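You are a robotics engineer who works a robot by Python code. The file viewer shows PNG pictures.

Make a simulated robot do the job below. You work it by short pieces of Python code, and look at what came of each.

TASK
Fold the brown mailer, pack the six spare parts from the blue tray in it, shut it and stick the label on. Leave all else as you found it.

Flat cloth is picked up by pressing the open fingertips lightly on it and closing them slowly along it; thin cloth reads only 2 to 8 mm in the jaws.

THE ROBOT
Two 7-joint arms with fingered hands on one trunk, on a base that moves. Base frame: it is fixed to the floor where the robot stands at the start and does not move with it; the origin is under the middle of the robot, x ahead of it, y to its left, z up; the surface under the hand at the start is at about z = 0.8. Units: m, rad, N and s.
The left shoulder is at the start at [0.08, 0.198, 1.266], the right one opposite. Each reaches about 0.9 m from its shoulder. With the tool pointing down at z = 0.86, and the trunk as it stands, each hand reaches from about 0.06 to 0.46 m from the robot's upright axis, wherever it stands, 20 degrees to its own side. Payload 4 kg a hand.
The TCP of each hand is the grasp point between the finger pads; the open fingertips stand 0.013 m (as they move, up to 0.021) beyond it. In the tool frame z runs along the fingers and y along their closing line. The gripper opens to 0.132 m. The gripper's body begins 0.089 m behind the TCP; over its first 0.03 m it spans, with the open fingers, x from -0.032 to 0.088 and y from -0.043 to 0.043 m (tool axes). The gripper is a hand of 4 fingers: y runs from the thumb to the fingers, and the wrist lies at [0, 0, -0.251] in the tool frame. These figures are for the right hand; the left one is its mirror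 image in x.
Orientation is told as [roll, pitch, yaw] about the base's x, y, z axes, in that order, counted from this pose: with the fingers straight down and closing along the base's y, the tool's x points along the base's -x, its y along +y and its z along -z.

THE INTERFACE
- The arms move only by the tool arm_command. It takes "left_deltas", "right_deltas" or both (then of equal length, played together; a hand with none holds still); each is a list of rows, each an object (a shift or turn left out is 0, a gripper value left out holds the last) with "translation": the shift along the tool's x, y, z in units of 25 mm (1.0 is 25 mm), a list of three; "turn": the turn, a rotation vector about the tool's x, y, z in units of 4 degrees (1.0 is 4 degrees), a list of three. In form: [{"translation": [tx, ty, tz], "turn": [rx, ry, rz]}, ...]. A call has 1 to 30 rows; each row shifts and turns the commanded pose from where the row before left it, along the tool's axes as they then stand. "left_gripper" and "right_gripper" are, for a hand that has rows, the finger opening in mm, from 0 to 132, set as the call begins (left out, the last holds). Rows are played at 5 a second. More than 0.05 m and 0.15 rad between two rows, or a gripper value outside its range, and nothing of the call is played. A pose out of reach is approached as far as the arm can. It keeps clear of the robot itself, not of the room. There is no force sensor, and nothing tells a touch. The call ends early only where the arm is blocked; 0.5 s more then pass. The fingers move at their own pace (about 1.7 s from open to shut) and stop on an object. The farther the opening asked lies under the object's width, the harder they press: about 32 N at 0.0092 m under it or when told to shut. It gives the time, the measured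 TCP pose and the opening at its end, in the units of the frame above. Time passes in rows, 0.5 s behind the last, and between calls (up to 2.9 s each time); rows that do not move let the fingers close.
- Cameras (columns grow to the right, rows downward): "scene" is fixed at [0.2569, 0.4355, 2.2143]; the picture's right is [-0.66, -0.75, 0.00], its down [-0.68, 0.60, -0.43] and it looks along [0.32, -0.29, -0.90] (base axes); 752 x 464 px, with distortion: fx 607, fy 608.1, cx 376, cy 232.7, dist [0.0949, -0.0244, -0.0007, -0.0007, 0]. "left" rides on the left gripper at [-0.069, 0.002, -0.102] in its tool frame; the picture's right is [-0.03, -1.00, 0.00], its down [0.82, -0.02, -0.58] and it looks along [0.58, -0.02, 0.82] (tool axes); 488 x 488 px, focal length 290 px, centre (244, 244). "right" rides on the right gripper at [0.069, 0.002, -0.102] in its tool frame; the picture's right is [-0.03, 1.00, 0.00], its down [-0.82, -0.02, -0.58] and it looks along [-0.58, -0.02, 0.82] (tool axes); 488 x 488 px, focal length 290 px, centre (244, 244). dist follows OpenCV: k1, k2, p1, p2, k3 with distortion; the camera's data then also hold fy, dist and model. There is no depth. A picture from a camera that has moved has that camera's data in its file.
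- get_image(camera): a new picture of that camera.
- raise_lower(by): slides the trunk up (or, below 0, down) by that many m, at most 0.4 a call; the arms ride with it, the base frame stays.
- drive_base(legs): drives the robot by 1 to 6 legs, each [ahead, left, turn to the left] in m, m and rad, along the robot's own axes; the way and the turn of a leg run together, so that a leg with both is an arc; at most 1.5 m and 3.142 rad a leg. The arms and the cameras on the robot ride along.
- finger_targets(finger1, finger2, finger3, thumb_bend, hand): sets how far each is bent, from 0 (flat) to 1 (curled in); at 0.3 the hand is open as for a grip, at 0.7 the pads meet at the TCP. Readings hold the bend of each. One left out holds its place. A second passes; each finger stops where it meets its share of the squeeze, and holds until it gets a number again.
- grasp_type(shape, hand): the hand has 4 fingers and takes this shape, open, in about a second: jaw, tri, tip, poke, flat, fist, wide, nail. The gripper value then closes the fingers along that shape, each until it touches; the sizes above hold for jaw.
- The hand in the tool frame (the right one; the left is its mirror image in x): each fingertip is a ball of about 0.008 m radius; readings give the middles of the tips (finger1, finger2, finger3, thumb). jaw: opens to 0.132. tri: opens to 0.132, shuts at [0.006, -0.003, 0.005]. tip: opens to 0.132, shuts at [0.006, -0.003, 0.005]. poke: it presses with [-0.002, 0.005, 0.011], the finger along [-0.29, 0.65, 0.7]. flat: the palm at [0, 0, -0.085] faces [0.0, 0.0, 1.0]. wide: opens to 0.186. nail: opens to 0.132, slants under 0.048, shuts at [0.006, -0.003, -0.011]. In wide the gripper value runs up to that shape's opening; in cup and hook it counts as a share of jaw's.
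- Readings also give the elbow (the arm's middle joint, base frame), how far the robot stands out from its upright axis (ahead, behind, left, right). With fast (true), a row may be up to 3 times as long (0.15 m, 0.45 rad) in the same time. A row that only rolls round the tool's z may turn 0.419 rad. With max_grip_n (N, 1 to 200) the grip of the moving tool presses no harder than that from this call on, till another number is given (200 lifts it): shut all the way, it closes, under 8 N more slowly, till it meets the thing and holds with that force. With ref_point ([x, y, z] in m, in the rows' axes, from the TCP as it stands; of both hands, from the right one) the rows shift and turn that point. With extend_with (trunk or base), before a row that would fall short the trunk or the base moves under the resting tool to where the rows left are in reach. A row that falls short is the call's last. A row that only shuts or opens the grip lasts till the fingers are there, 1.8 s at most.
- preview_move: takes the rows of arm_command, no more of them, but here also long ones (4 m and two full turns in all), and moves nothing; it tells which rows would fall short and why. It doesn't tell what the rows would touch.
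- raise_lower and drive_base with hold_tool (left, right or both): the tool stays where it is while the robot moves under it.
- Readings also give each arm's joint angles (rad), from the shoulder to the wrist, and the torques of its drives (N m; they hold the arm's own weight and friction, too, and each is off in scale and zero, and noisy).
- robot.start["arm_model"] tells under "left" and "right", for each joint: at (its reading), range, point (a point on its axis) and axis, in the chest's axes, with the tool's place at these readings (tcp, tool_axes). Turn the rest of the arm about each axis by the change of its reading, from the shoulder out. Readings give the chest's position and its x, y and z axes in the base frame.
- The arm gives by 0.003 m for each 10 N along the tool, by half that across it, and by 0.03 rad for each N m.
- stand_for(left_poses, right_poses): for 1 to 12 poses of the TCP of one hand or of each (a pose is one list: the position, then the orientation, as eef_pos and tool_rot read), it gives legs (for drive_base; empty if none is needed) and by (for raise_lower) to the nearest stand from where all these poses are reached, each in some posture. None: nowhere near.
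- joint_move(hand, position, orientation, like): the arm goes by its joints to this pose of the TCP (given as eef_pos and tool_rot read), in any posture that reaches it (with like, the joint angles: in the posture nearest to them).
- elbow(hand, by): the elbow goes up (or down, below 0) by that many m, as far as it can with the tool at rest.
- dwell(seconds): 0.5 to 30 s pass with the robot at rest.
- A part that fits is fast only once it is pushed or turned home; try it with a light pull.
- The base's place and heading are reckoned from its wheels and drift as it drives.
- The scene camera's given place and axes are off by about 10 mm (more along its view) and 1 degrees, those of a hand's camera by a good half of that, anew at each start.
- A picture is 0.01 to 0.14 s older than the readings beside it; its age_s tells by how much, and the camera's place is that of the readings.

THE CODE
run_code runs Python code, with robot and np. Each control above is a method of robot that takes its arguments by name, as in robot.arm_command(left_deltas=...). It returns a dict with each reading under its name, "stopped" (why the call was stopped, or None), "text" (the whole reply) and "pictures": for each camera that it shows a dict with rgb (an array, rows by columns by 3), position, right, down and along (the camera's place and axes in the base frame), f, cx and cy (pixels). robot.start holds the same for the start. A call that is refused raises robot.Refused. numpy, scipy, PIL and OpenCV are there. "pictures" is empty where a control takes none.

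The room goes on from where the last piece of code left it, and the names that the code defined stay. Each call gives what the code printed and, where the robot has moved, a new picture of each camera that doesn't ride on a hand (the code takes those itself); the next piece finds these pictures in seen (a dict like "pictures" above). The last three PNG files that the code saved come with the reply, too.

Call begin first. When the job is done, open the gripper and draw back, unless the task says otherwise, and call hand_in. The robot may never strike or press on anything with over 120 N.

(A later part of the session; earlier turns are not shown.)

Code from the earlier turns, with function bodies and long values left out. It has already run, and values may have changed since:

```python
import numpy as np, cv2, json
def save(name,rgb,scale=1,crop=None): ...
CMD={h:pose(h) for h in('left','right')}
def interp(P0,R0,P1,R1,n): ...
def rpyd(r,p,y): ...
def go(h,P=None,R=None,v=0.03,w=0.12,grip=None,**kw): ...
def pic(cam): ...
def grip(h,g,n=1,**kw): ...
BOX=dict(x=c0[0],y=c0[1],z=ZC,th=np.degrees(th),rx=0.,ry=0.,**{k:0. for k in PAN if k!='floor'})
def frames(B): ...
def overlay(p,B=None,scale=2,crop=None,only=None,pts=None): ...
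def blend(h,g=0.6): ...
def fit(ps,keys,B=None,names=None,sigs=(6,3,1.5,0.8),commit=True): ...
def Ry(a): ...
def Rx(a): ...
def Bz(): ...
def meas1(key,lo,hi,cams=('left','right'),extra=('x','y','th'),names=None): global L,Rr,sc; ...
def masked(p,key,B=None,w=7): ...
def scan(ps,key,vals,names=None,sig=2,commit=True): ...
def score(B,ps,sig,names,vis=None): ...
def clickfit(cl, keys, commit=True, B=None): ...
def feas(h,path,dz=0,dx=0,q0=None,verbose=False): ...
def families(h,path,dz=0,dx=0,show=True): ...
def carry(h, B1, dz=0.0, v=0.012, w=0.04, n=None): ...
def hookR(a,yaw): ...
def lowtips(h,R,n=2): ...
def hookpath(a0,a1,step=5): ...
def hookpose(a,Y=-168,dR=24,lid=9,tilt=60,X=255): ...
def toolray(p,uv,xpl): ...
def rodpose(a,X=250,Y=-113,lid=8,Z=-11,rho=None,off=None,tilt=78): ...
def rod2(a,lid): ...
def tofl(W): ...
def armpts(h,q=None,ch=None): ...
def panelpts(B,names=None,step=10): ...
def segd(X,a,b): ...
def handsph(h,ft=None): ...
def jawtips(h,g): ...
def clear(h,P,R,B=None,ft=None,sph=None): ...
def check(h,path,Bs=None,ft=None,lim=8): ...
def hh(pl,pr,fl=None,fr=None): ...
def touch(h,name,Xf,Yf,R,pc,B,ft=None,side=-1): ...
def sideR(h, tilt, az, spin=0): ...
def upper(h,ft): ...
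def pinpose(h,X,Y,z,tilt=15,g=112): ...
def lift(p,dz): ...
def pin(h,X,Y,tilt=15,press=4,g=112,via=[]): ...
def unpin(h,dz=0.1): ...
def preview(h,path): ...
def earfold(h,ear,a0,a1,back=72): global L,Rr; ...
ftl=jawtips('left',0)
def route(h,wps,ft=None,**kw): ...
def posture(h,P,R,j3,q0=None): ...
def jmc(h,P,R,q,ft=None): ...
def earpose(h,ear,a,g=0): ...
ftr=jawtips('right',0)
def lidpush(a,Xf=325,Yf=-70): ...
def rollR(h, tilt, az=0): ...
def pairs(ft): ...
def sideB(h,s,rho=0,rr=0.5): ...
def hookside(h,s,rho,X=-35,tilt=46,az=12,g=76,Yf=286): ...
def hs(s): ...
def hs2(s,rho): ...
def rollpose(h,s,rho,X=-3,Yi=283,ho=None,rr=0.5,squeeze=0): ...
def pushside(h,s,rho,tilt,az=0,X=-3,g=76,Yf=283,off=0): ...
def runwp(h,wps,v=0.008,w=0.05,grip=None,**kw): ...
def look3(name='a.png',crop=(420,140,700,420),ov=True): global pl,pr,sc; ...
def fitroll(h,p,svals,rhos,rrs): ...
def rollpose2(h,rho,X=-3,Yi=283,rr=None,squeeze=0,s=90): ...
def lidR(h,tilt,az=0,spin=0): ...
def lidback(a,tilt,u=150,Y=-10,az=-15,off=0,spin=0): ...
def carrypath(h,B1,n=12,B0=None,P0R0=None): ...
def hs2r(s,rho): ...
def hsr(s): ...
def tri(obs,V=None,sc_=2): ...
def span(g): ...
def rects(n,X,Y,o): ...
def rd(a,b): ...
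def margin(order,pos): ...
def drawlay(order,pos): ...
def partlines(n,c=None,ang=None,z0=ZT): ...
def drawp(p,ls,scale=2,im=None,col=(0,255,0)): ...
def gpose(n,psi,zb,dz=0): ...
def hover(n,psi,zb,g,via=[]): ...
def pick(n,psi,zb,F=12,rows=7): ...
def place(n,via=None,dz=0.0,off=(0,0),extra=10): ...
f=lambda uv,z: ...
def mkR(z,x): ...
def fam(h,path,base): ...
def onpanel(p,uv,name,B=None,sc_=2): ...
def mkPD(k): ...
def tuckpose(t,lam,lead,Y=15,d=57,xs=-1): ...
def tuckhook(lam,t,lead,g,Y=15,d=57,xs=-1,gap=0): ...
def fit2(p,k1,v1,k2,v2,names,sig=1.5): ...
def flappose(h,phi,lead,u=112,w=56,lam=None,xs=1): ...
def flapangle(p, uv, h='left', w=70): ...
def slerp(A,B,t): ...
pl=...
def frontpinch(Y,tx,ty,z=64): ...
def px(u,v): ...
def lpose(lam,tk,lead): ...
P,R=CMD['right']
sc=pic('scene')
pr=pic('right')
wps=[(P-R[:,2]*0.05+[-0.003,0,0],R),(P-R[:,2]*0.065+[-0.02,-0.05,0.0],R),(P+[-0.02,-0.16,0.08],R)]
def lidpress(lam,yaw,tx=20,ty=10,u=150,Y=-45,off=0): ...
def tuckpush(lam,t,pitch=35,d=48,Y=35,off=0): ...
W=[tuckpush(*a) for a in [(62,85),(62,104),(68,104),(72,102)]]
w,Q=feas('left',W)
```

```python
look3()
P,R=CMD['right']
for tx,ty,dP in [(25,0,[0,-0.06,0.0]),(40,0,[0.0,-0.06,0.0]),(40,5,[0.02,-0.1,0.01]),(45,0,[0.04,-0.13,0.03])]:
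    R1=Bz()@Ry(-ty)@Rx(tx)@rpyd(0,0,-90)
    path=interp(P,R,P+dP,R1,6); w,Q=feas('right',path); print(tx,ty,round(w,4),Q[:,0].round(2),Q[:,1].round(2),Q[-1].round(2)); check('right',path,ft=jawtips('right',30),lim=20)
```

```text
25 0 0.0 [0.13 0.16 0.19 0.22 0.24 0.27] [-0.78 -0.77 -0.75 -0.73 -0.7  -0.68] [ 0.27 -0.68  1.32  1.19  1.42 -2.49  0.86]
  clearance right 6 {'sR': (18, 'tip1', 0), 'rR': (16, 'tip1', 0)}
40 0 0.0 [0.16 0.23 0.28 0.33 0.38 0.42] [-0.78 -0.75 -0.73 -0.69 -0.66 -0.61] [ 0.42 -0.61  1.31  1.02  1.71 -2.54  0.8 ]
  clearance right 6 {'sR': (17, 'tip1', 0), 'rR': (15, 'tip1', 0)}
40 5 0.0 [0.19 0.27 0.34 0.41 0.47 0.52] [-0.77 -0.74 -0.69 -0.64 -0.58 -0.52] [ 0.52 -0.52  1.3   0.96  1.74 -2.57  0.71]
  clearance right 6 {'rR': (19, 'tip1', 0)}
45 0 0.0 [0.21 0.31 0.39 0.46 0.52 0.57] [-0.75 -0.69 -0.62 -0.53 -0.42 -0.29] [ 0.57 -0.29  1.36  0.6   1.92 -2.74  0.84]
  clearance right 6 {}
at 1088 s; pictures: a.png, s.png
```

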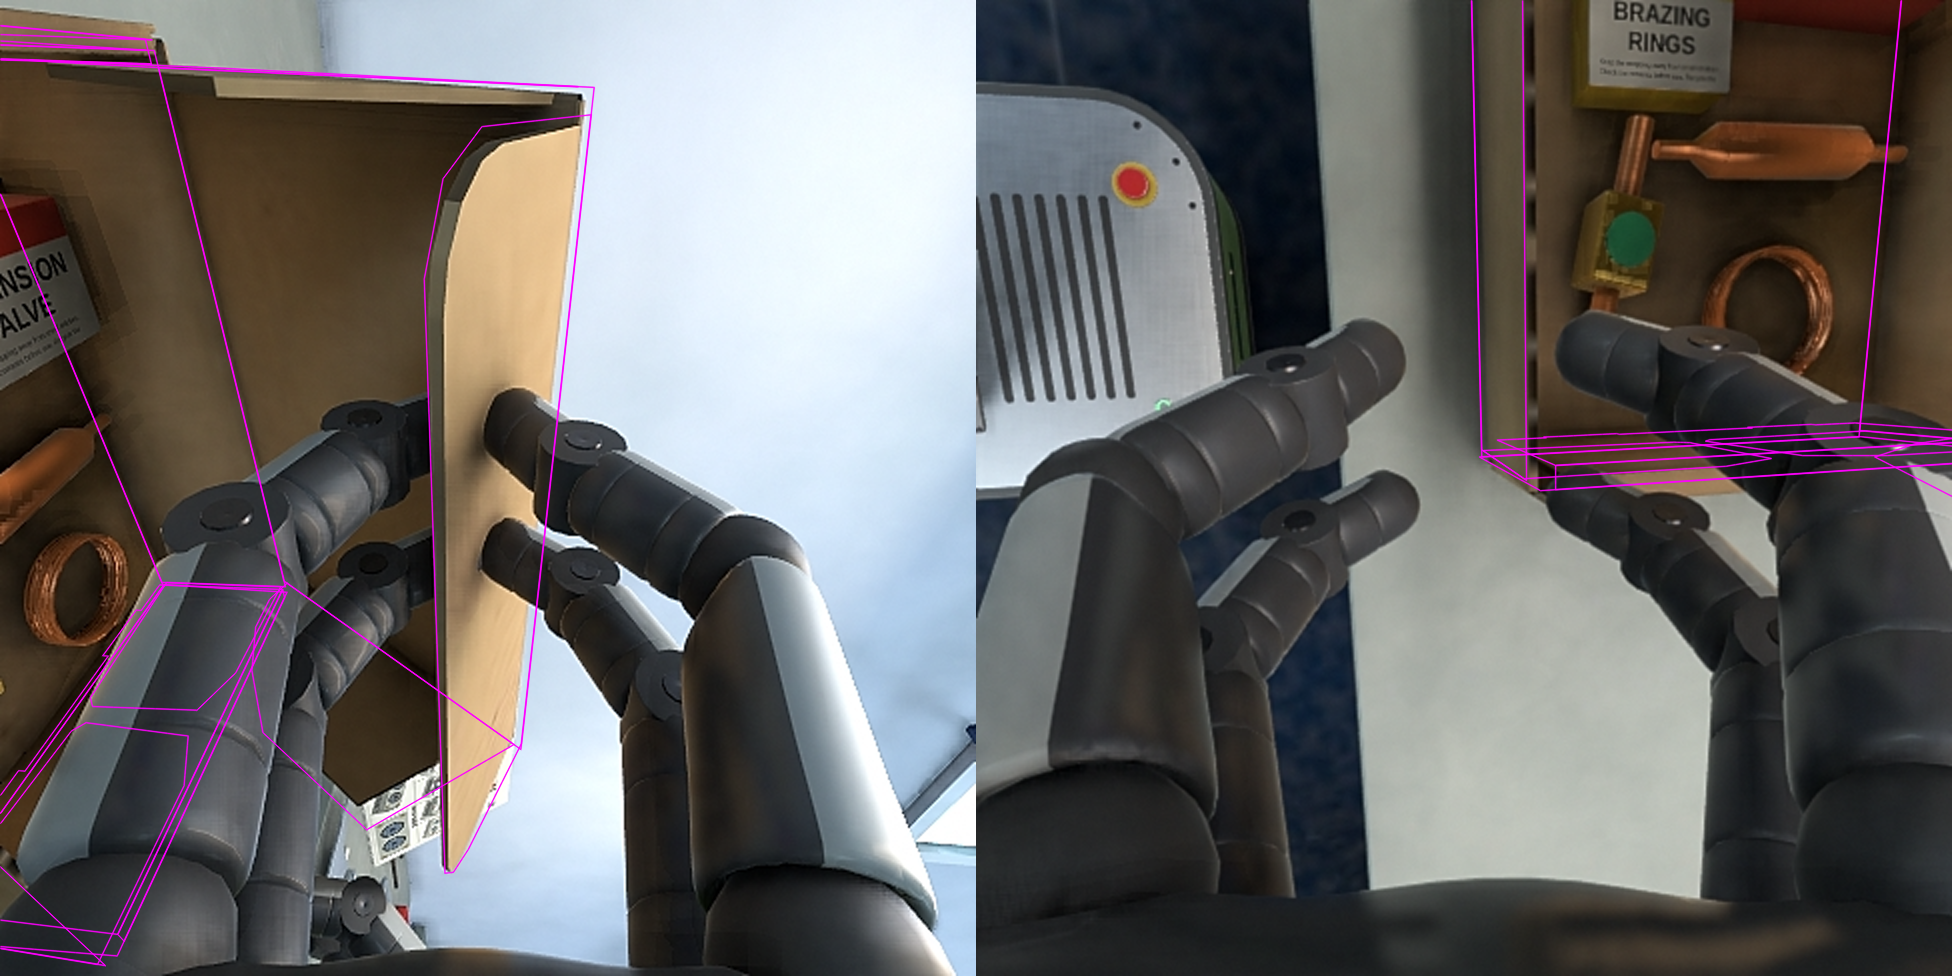

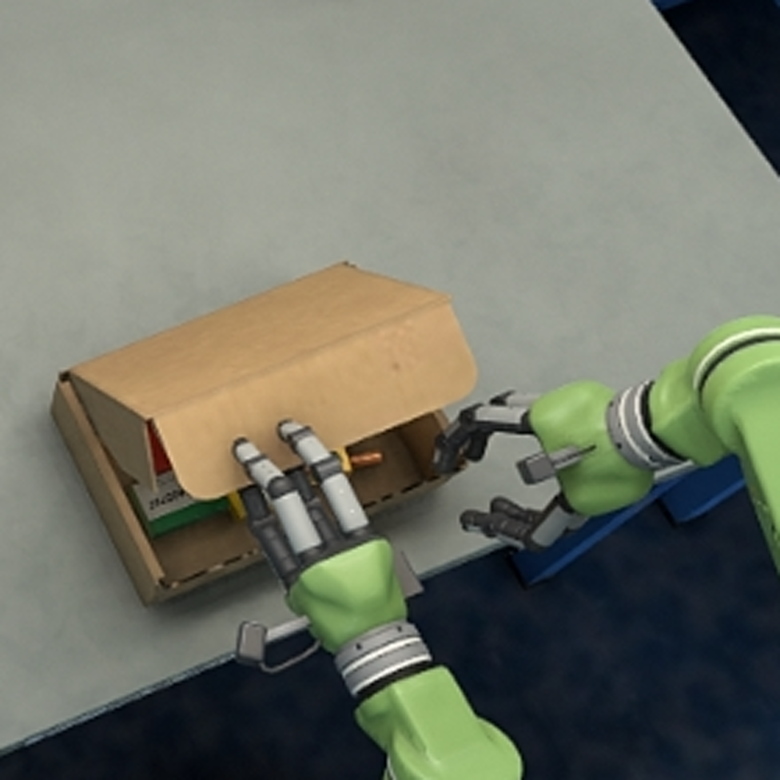

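```python
BOX.update(x=0.4265,y=0.089,th=-0.5,lid=38.5)
ft30r=jawtips('right',30)
def RR(tx,ty,yaw=-90): return Bz()@Ry(-ty)@Rx(tx)@rpyd(0,0,yaw)
wps=[(P+[0.0,-0.02,0.008],RR(25,-2)),(P+[0.02,-0.07,0.02],RR(25,-4)),(P+[0.06,-0.12,0.04],RR(25,0,-70))]
path=route('right',wps,ft30r,run=False,lim=20); w,Q=feas('right',path); print(w,Q.round(2))
```

```text
clearance right 9 {'rR': (19, 'tip1', 0)}
7.4078401881597345e-06 [[ 0.11 -0.77  1.21  1.45  1.26 -2.24  0.79]
 [ 0.13 -0.73  1.28  1.32  1.34 -2.36  0.88]
 [ 0.14 -0.69  1.36  1.18  1.42 -2.47  0.97]
 [ 0.21 -0.63  1.4   1.08  1.48 -2.56  0.98]
 [ 0.27 -0.56  1.43  0.96  1.53 -2.63  0.99]
 [ 0.29 -0.51  1.41  0.95  1.56 -2.66  0.9 ]
 [ 0.32 -0.45  1.38  0.94  1.58 -2.69  0.81]
 [ 0.35 -0.39  1.35  0.93  1.61 -2.71  0.73]
 [ 0.37 -0.33  1.31  0.92  1.63 -2.73  0.64]]
at 1088 s; pictures: scene
```

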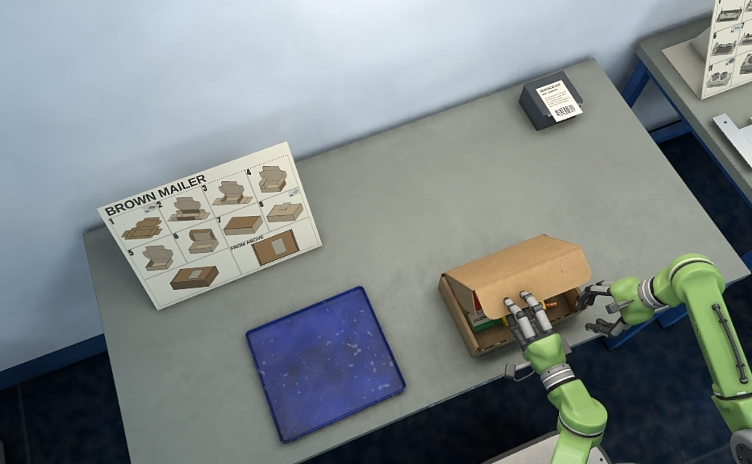

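```python
ok=route('right',wps,ft30r,lim=20,v=0.012,w=0.06)
if ok:
    ok=route('right',[(np.array([0.41,-0.13,0.97]),RR(35,12,-25))],ft30r,lim=20,v=0.02,w=0.1,grip=0)
look3()
```

```text
clearance right 17 {'rR': (19, 'tip1', 0)}
right P=[ 0.3604 -0.15    0.956 ] rpy=[  9.1  23.4 -68.8] grip=0.0302 err [-0.9 -0.3  1.2] [ 0.37 -0.38  1.37  0.88  1.56 -2.66  0.56]
  clearance right 10 {}
right P=[ 0.4101 -0.1307  0.9702] rpy=[ 36.8   2.7 -20.9] grip=0.0000 err [ 0.1 -0.7  0.2] [ 0.41 -0.21  1.04  1.09  1.66 -2.48 -0.39]
at 1095 s; pictures: scene, a.png, s.png
```

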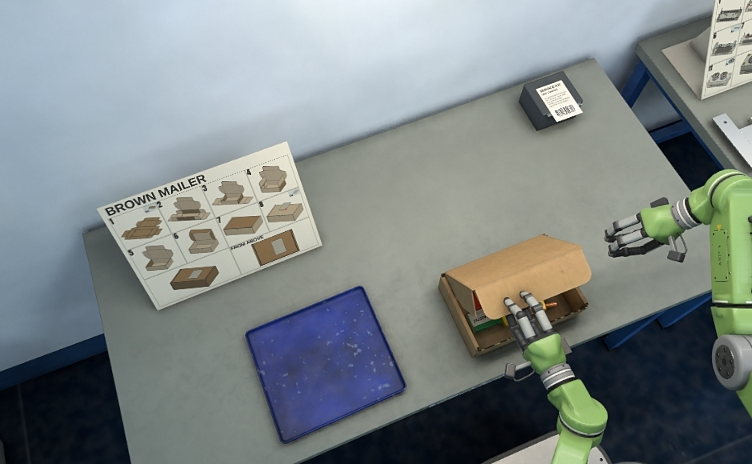

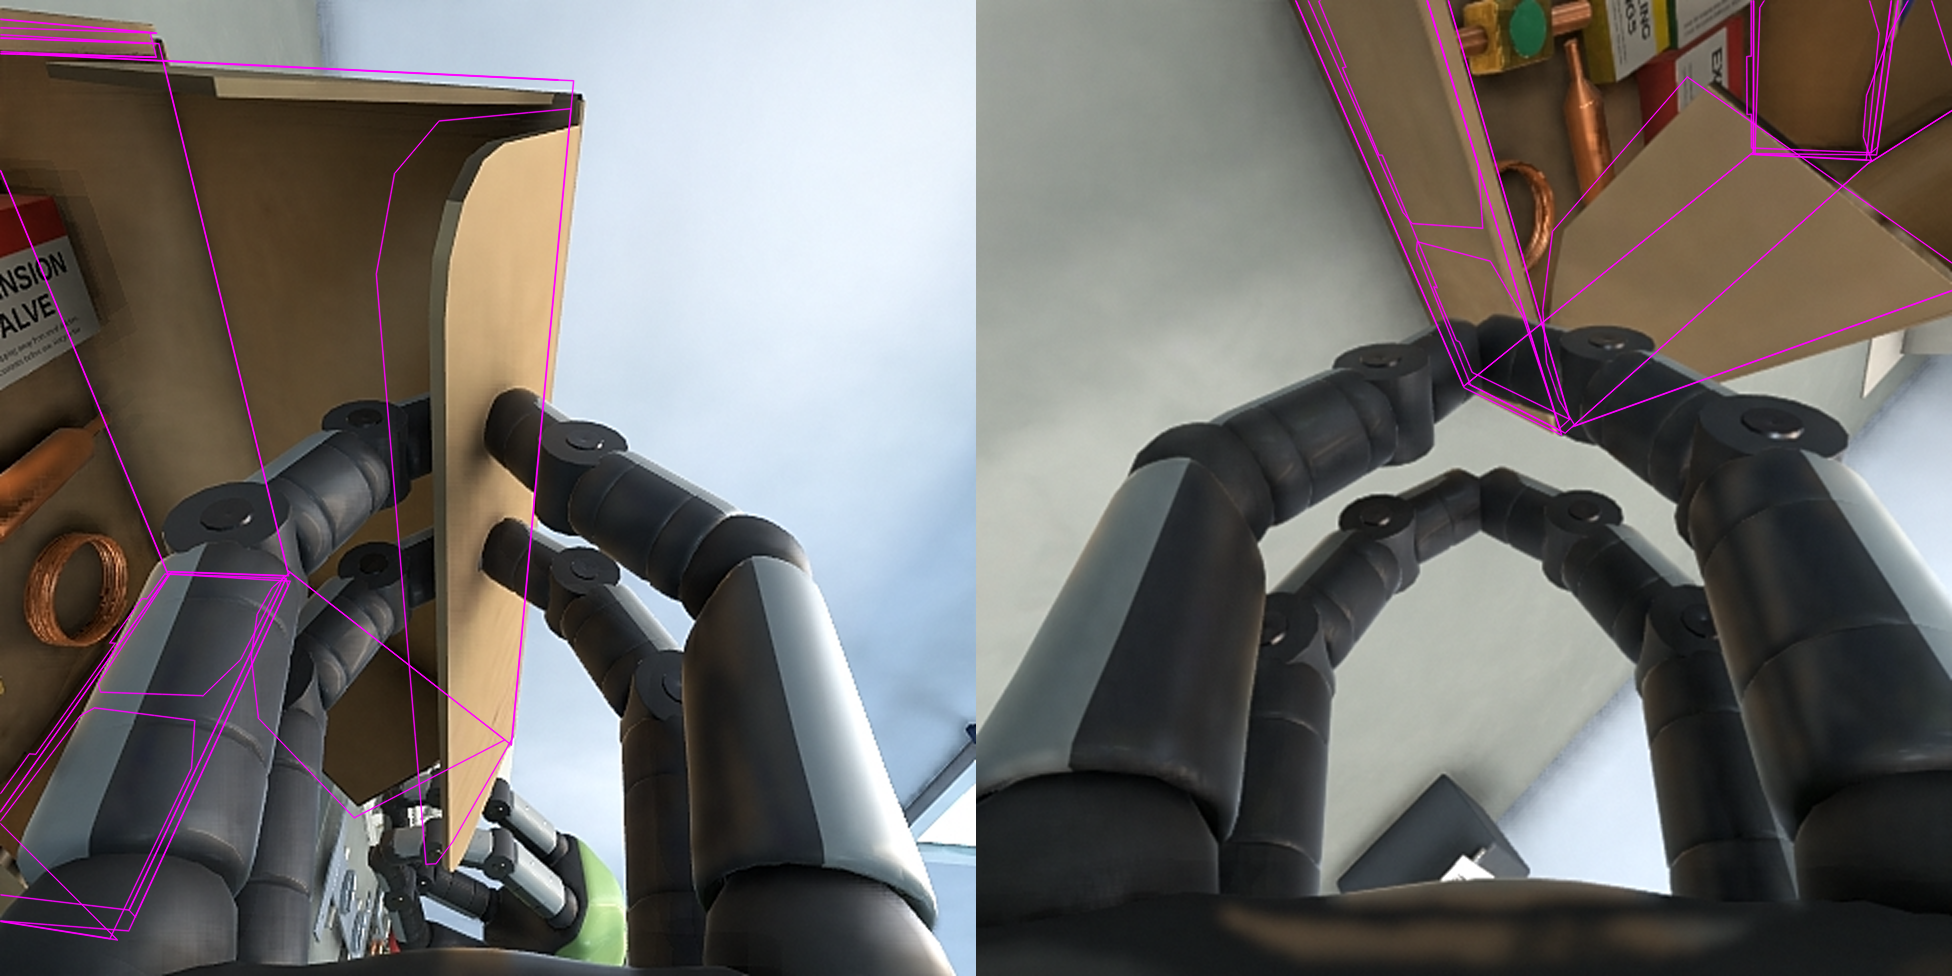

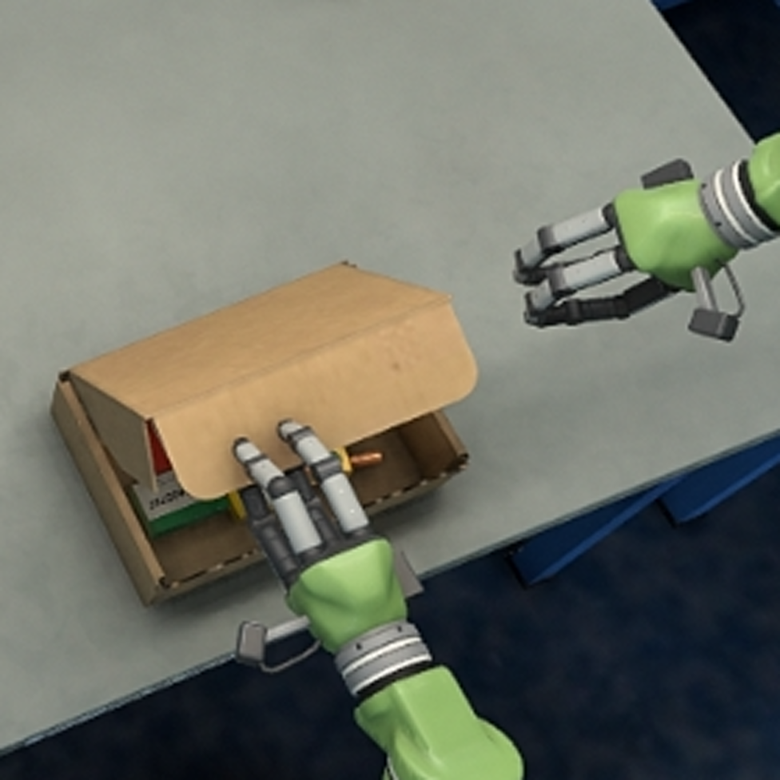

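```python
BOX.update(tuck=72,lid=37.5)
BL=fit([pl],['x','y','th','lid','tuck'],commit=False)
BR=fit([pr],['x','y','th','lid'],commit=False)
Bs=fit([sc],['x','y','th','lid','tuck'],commit=False)
save('a.png',np.hstack([overlay(pl,BL),overlay(pr,BR)]))
save('s.png',overlay(sc,Bs,scale=4,crop=(420,210,620,380)))
```

```text
fit {'x': 0.4319, 'y': 0.0853, 'th': 0.8, 'lid': 37.2, 'tuck': 74.9} 58.3
fit {'x': 0.4244, 'y': 0.0876, 'th': -0.0, 'lid': 36.4} 46.3
fit {'x': 0.4254, 'y': 0.0842, 'th': -1.0, 'lid': 38.1, 'tuck': 79.4} 52.3
at 1095 s; pictures: a.png, s.png
```

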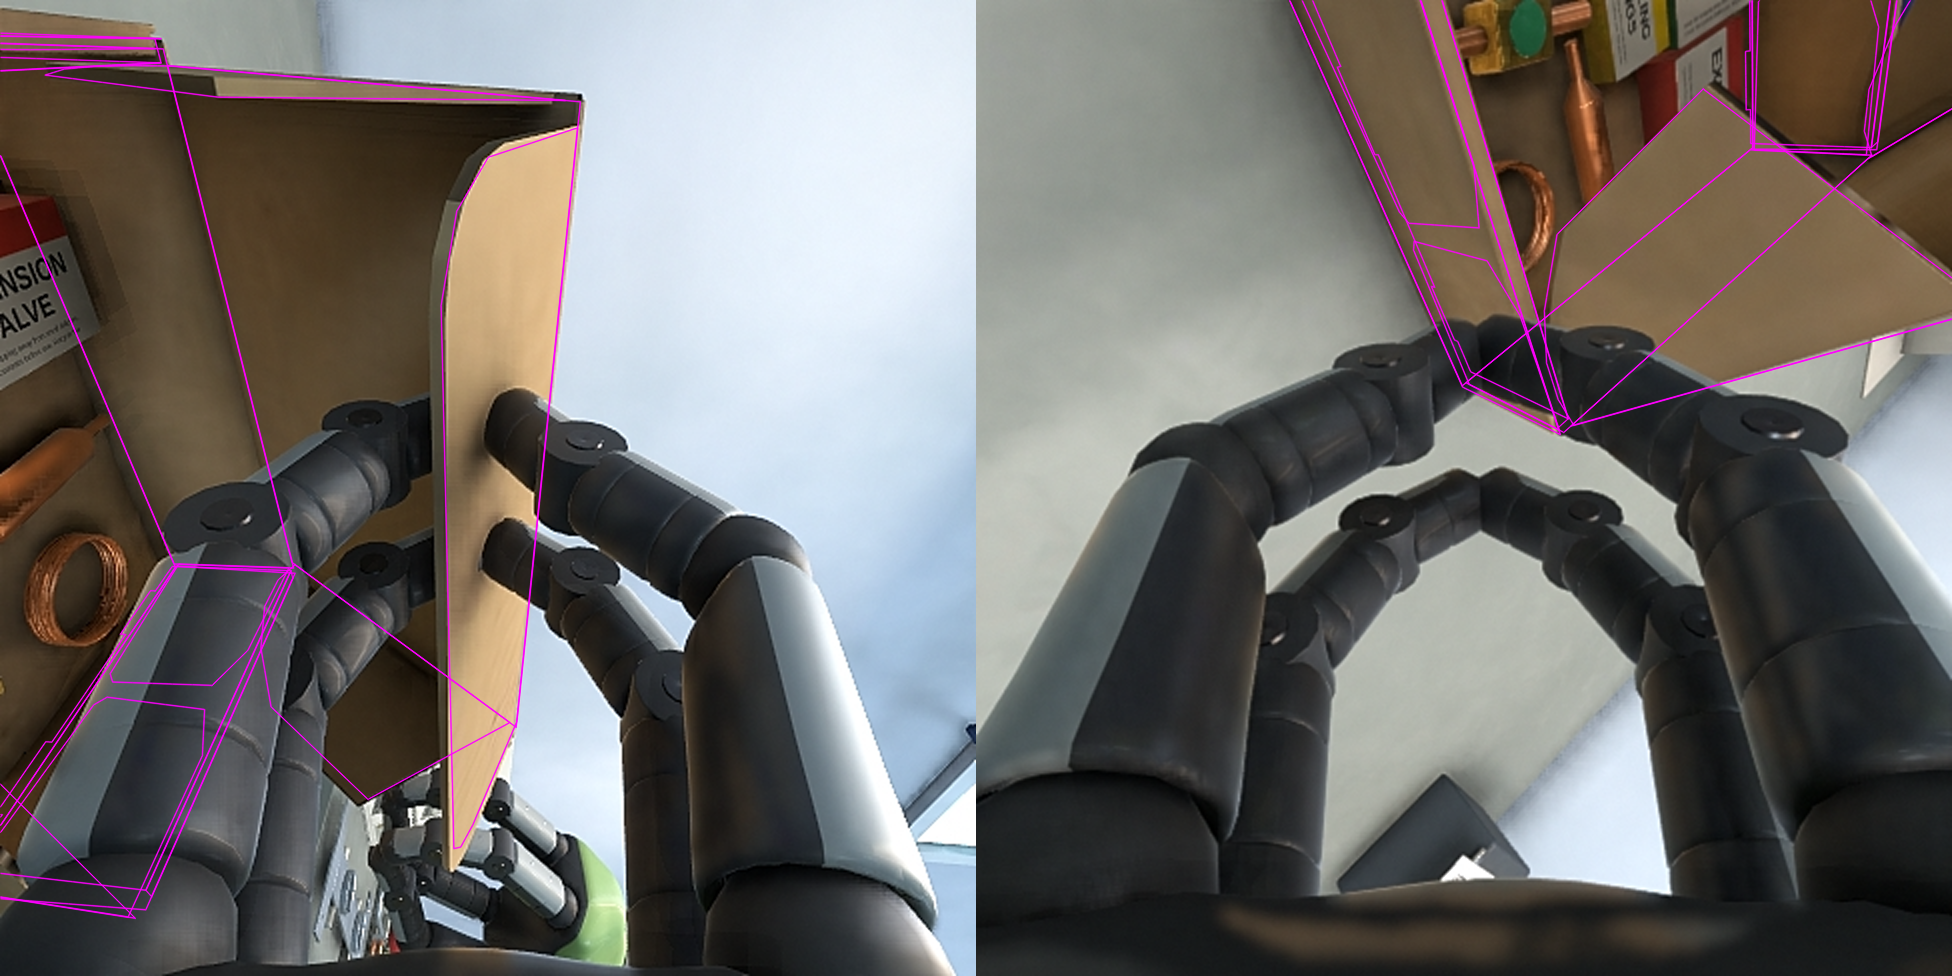

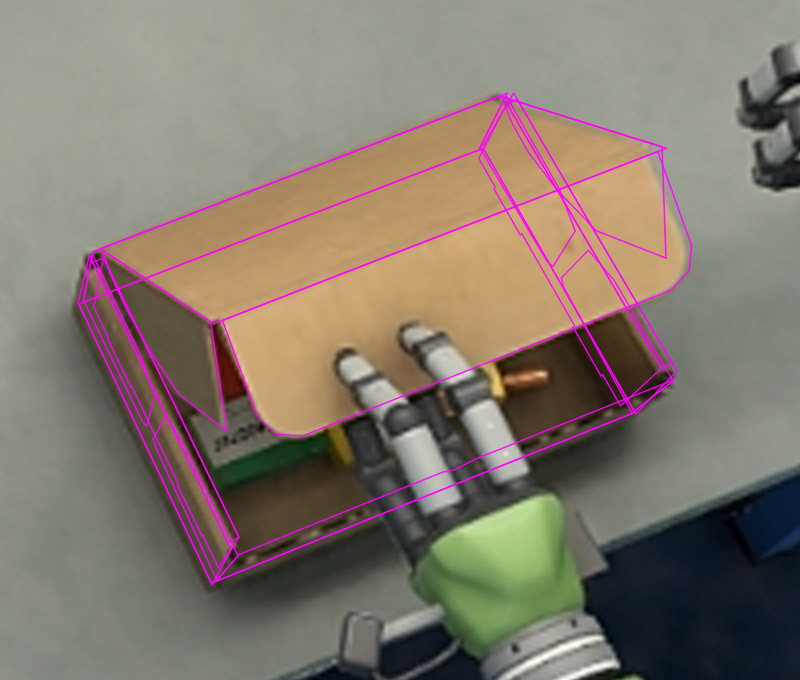

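```python
BOX.update(x=0.4255,y=0.087,th=-0.3,lid=36.6,tuck=75)
kw=dict(yaw=0,tx=20,ty=12,u=150,Y=-22)
p1=lidpress(36.6,off=30,**kw); p2=lidpress(36.6,off=0,**kw)
w0=(np.array([0.47,-0.10,1.06]),RR(25,12,-10))
print(feas('right',[w0,p1,p2]))
ok=route('right',[w0,p1],ftr,lim=20,v=0.02,w=0.1)
if ok: go('right',*p2,v=0.005)
look3()
```

```text
(np.float64(4.706919485342888e-05), array([[ 0.2178,  0.0324,  1.134 ,  0.9727,  1.6022, -2.6235, -0.3283],
       [-0.2041,  0.1452,  0.8952,  1.1182,  1.2148, -2.384 , -0.368 ],
       [-0.2156,  0.0326,  0.9161,  1.2079,  1.2045, -2.3749, -0.3657]]))
  clearance right 15 {}
right P=[0.4855 0.0729 1.0376] rpy=[ 20.  -12.   -0.4] grip=0.0000 err [ 0.7  2.4 -0.1] [-0.22  0.11  0.96  1.07  1.18 -2.34 -0.39]
right P=[0.459  0.0694 1.0203] rpy=[ 20.  -12.1  -0.5] grip=0.0000 err [-1.  -1.2 -0.4]
at 1101 s; pictures: scene, a.png, s.png
```

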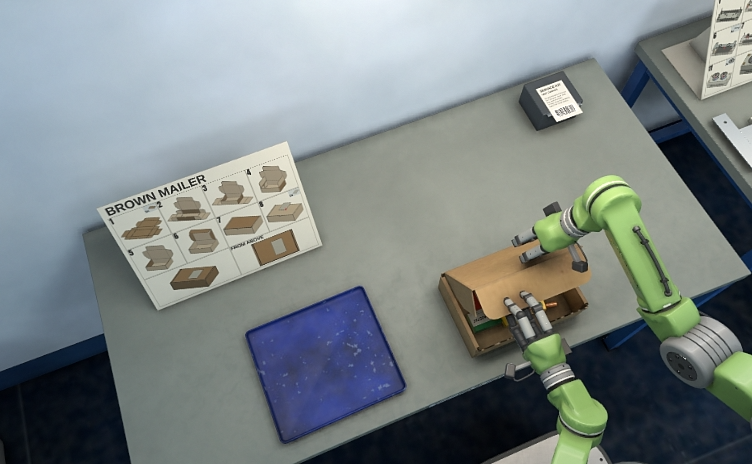

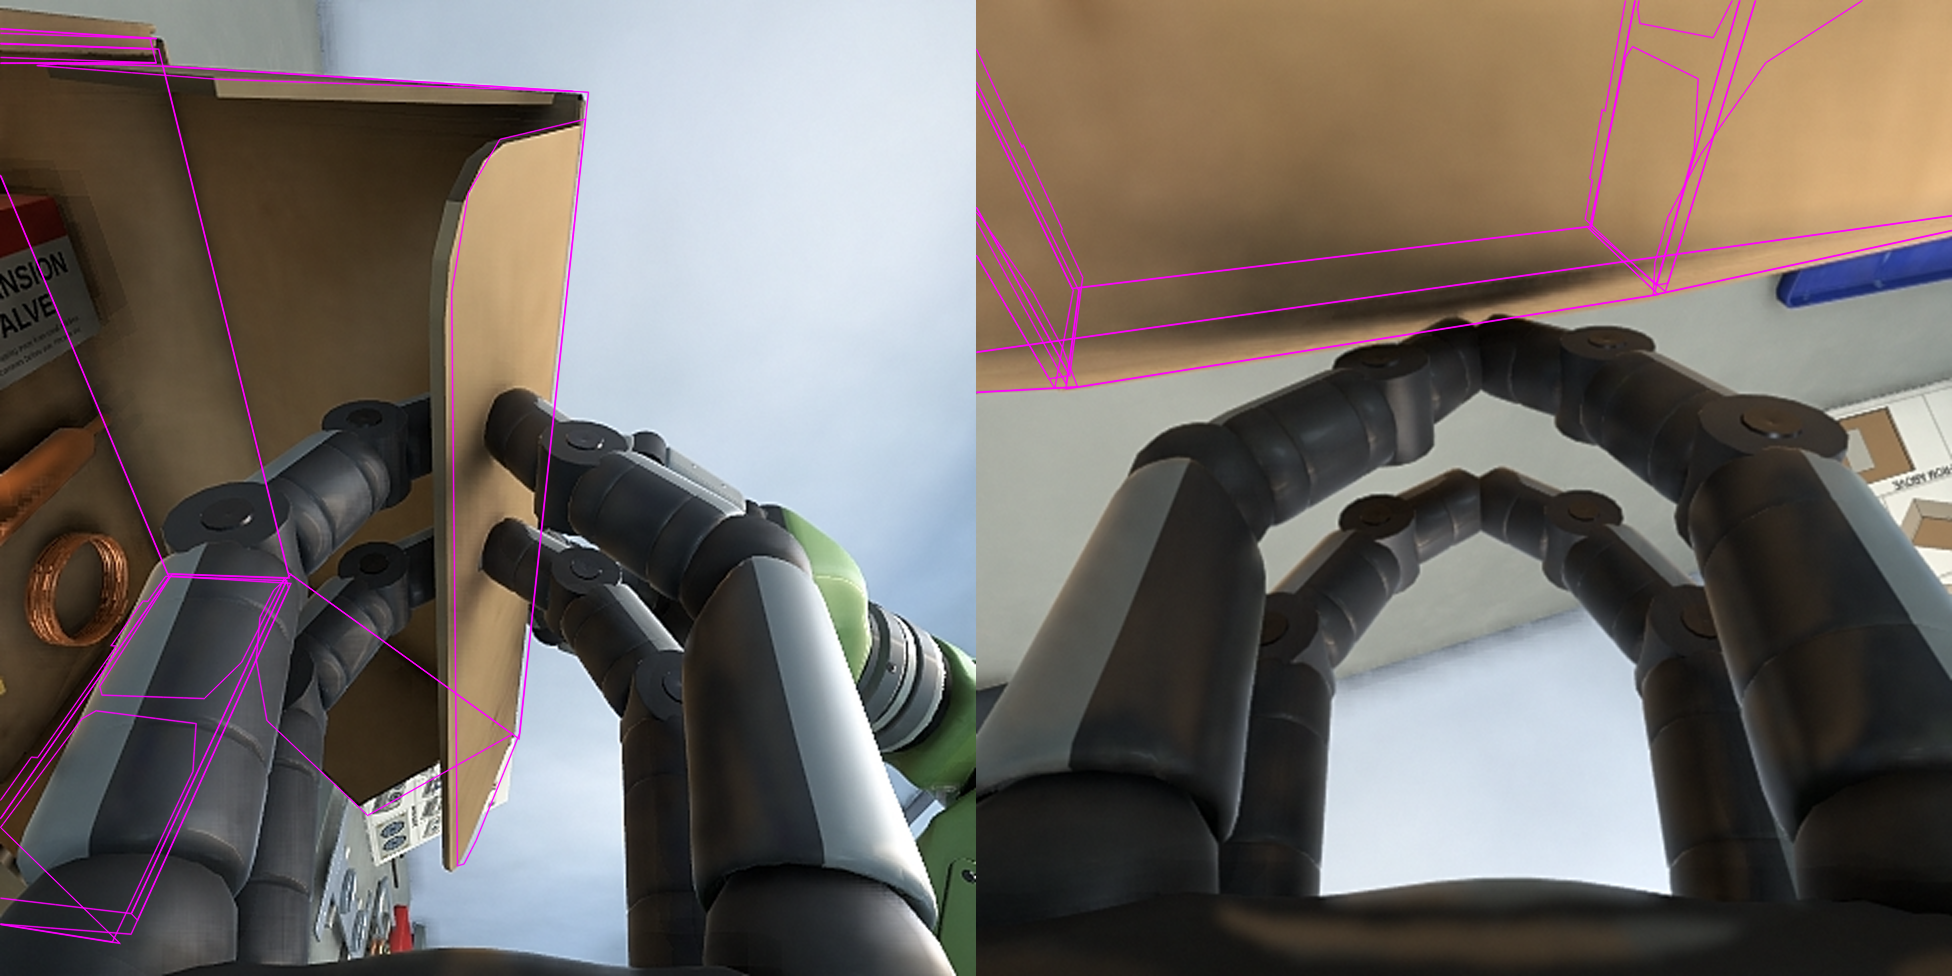

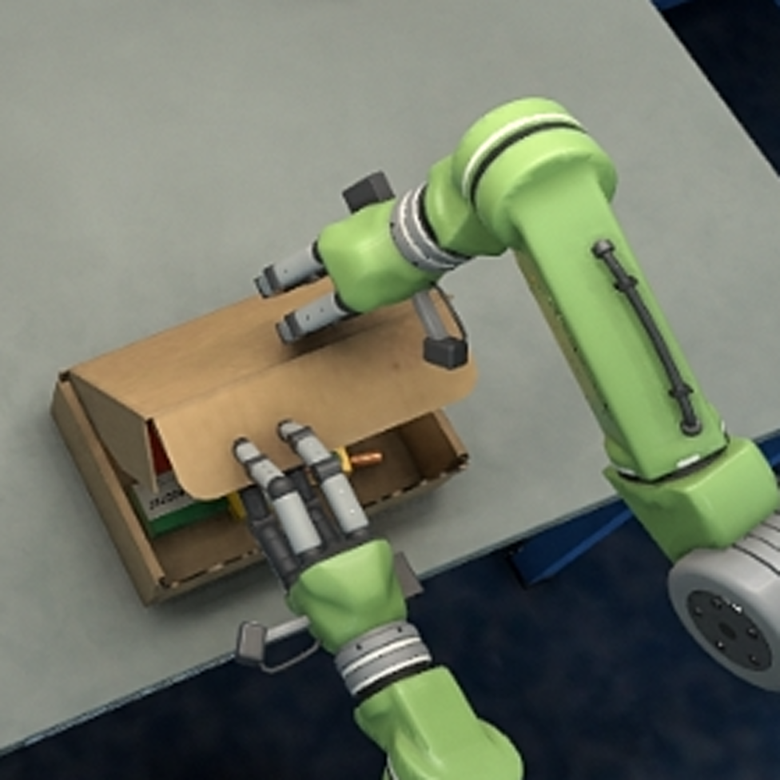

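```python
P,R=CMD['left']
go('left',P+[0.004,0,-0.004],R,v=0.003)
grip('left',16,4); grip('left',44,5)
look3()
BL=fit([pl],['x','y','th','lid','tuck'],B={**BL,'tuck':82},commit=False)
Bs=fit([sc],['x','y','th','lid','tuck'],B=Bs,commit=False)
```

```text
left P=[0.3701 0.138  1.0065] rpy=[-87.3   0.4  88.8] grip=0.0000 err [-0.6 -2.7  5.9]
fit {'x': 0.4367, 'y': 0.0856, 'th': -0.5, 'lid': 38.2, 'tuck': 81.1} 64.2
fit {'x': 0.4315, 'y': 0.0839, 'th': -1.6, 'lid': 38.9, 'tuck': 85.2} 43.4
at 1106 s; pictures: scene, a.png, s.png
```

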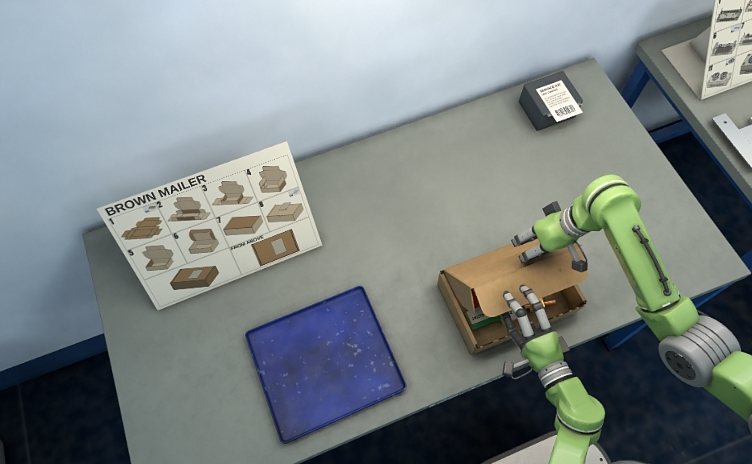

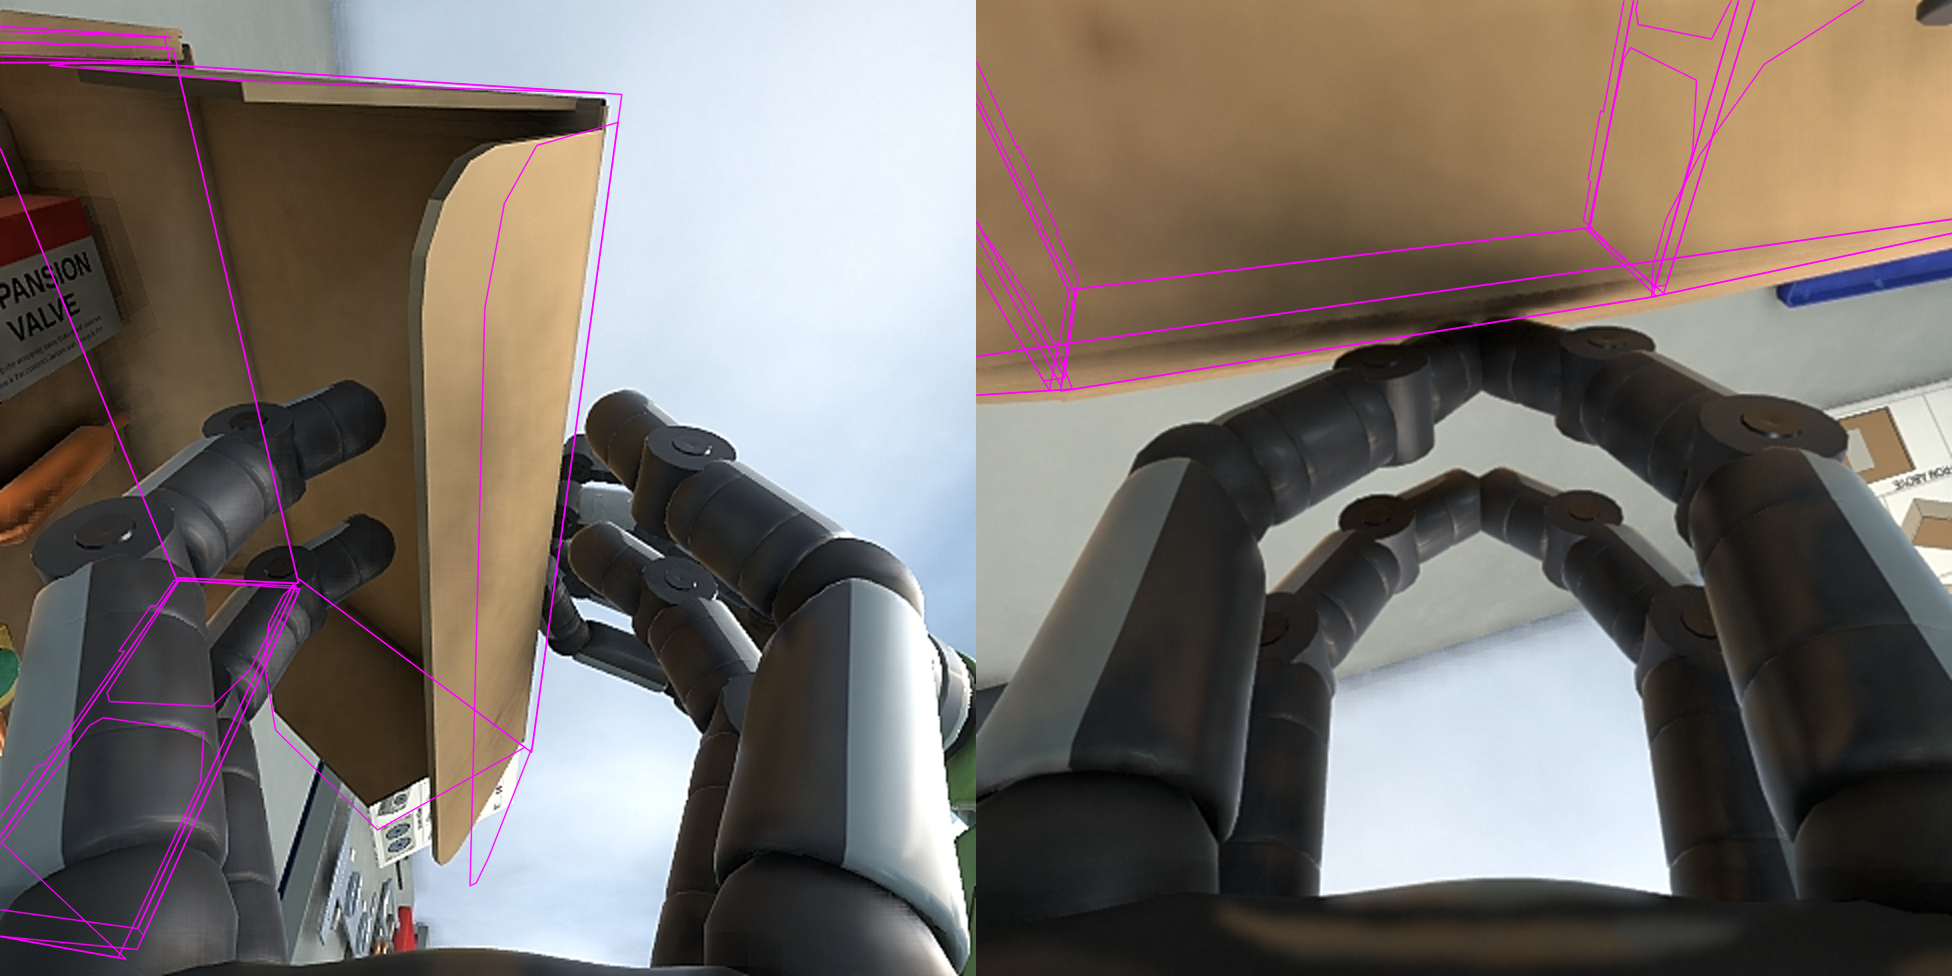

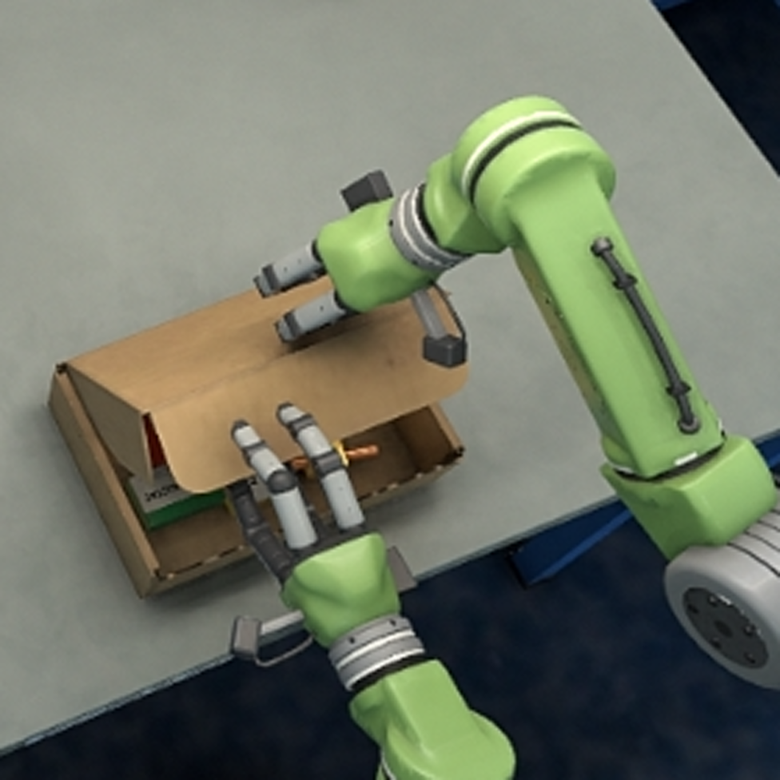

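```python
BOX.update(x=0.4308,y=0.087,th=-0.9,lid=37.8,tuck=82)
blend('left',0.5)
P,R=CMD['left']
ft44=jawtips('left',44)
pp=tuckpush(62,82,pitch=32,d=46,Y=28,off=22)
wps=[(P+[-0.05,0.0,-0.012],R),(np.array([0.295,0.125,0.975]),slerp(R,pp[1],0.6))]
path=route('left',wps,ft44,run=False,lim=20); w,Q=feas('left',path+[pp]); print(w,Q.round(2),pp[0])
```

```text
clearance left 5 {}
3.8071179772899904e-05 [[-0.93 -1.01  0.91  1.56 -1.27 -1.06 -1.2 ]
 [-1.05 -1.03  0.89  1.58 -1.23 -1.21 -1.12]
 [-1.09 -1.08  0.94  1.61 -1.08 -1.26 -1.2 ]
 [-1.13 -1.1   0.99  1.64 -0.93 -1.32 -1.28]
 [-1.15 -1.1   0.99  1.69 -0.77 -1.38 -1.35]
 [-0.97 -1.07  1.11  1.64 -0.5  -1.34 -1.65]] [0.3158 0.1168 0.9635]
at 1106 s; pictures: scene
```

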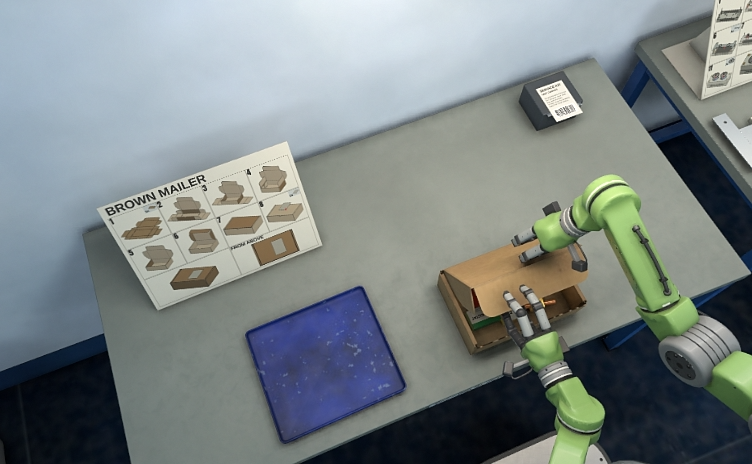

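```python
ok=route('left',wps,ft44,lim=20,v=0.012,w=0.06)
if ok:
    go('left',pp[0]+[-0.012,0,0.0],pp[1],v=0.012,w=0.06,grip=0,max_grip_n=40)
    grip('left',0,3)
    kw=dict(yaw=0,tx=20,ty=12,u=150,Y=-22)
    runwp('right',[lidpress(l,**kw) for l in (42,47,52,58)],v=0.005)
    BOX['lid']=58
look3()
BL=fit([pl],['x','y','th','lid','tuck'],B={**BOX},commit=False)
Bs=fit([sc],['x','y','th','lid','tuck'],B={**Bs,'lid':58},commit=False)
```

```text
clearance left 10 {'tuck': (16, 'tip1', 0)}
left P=[0.2948 0.1251 0.9759] rpy=[-70.    0.3  88.9] grip=0.0423 err [-0.2  0.1  0.9] [-1.15 -1.07  0.93  1.75 -0.78 -1.4  -1.37]
left P=[0.305  0.1176 0.9655] rpy=[-58.3  -0.1  88.9] grip=0.0075 err [1.3 0.8 2. ]
right P=[0.4233 0.0709 0.9836] rpy=[ 19.8 -12.1  -0.9] grip=0.0000 err [ 0.2 -0.  -0.4] [-0.24 -0.21  1.06  1.26  1.11 -2.27 -0.42] [-1.37  8.25 12.02  4.89  0.63  0.13 -0.06]
fit {'x': 0.4206, 'y': 0.0912, 'th': -1.7, 'lid': 55.3, 'tuck': 88.2} 32.6
fit {'x': 0.4291, 'y': 0.083, 'th': -1.0, 'lid': 58.2, 'tuck': 77.2} 48.0
at 1113 s; pictures: scene, a.png, s.png
```

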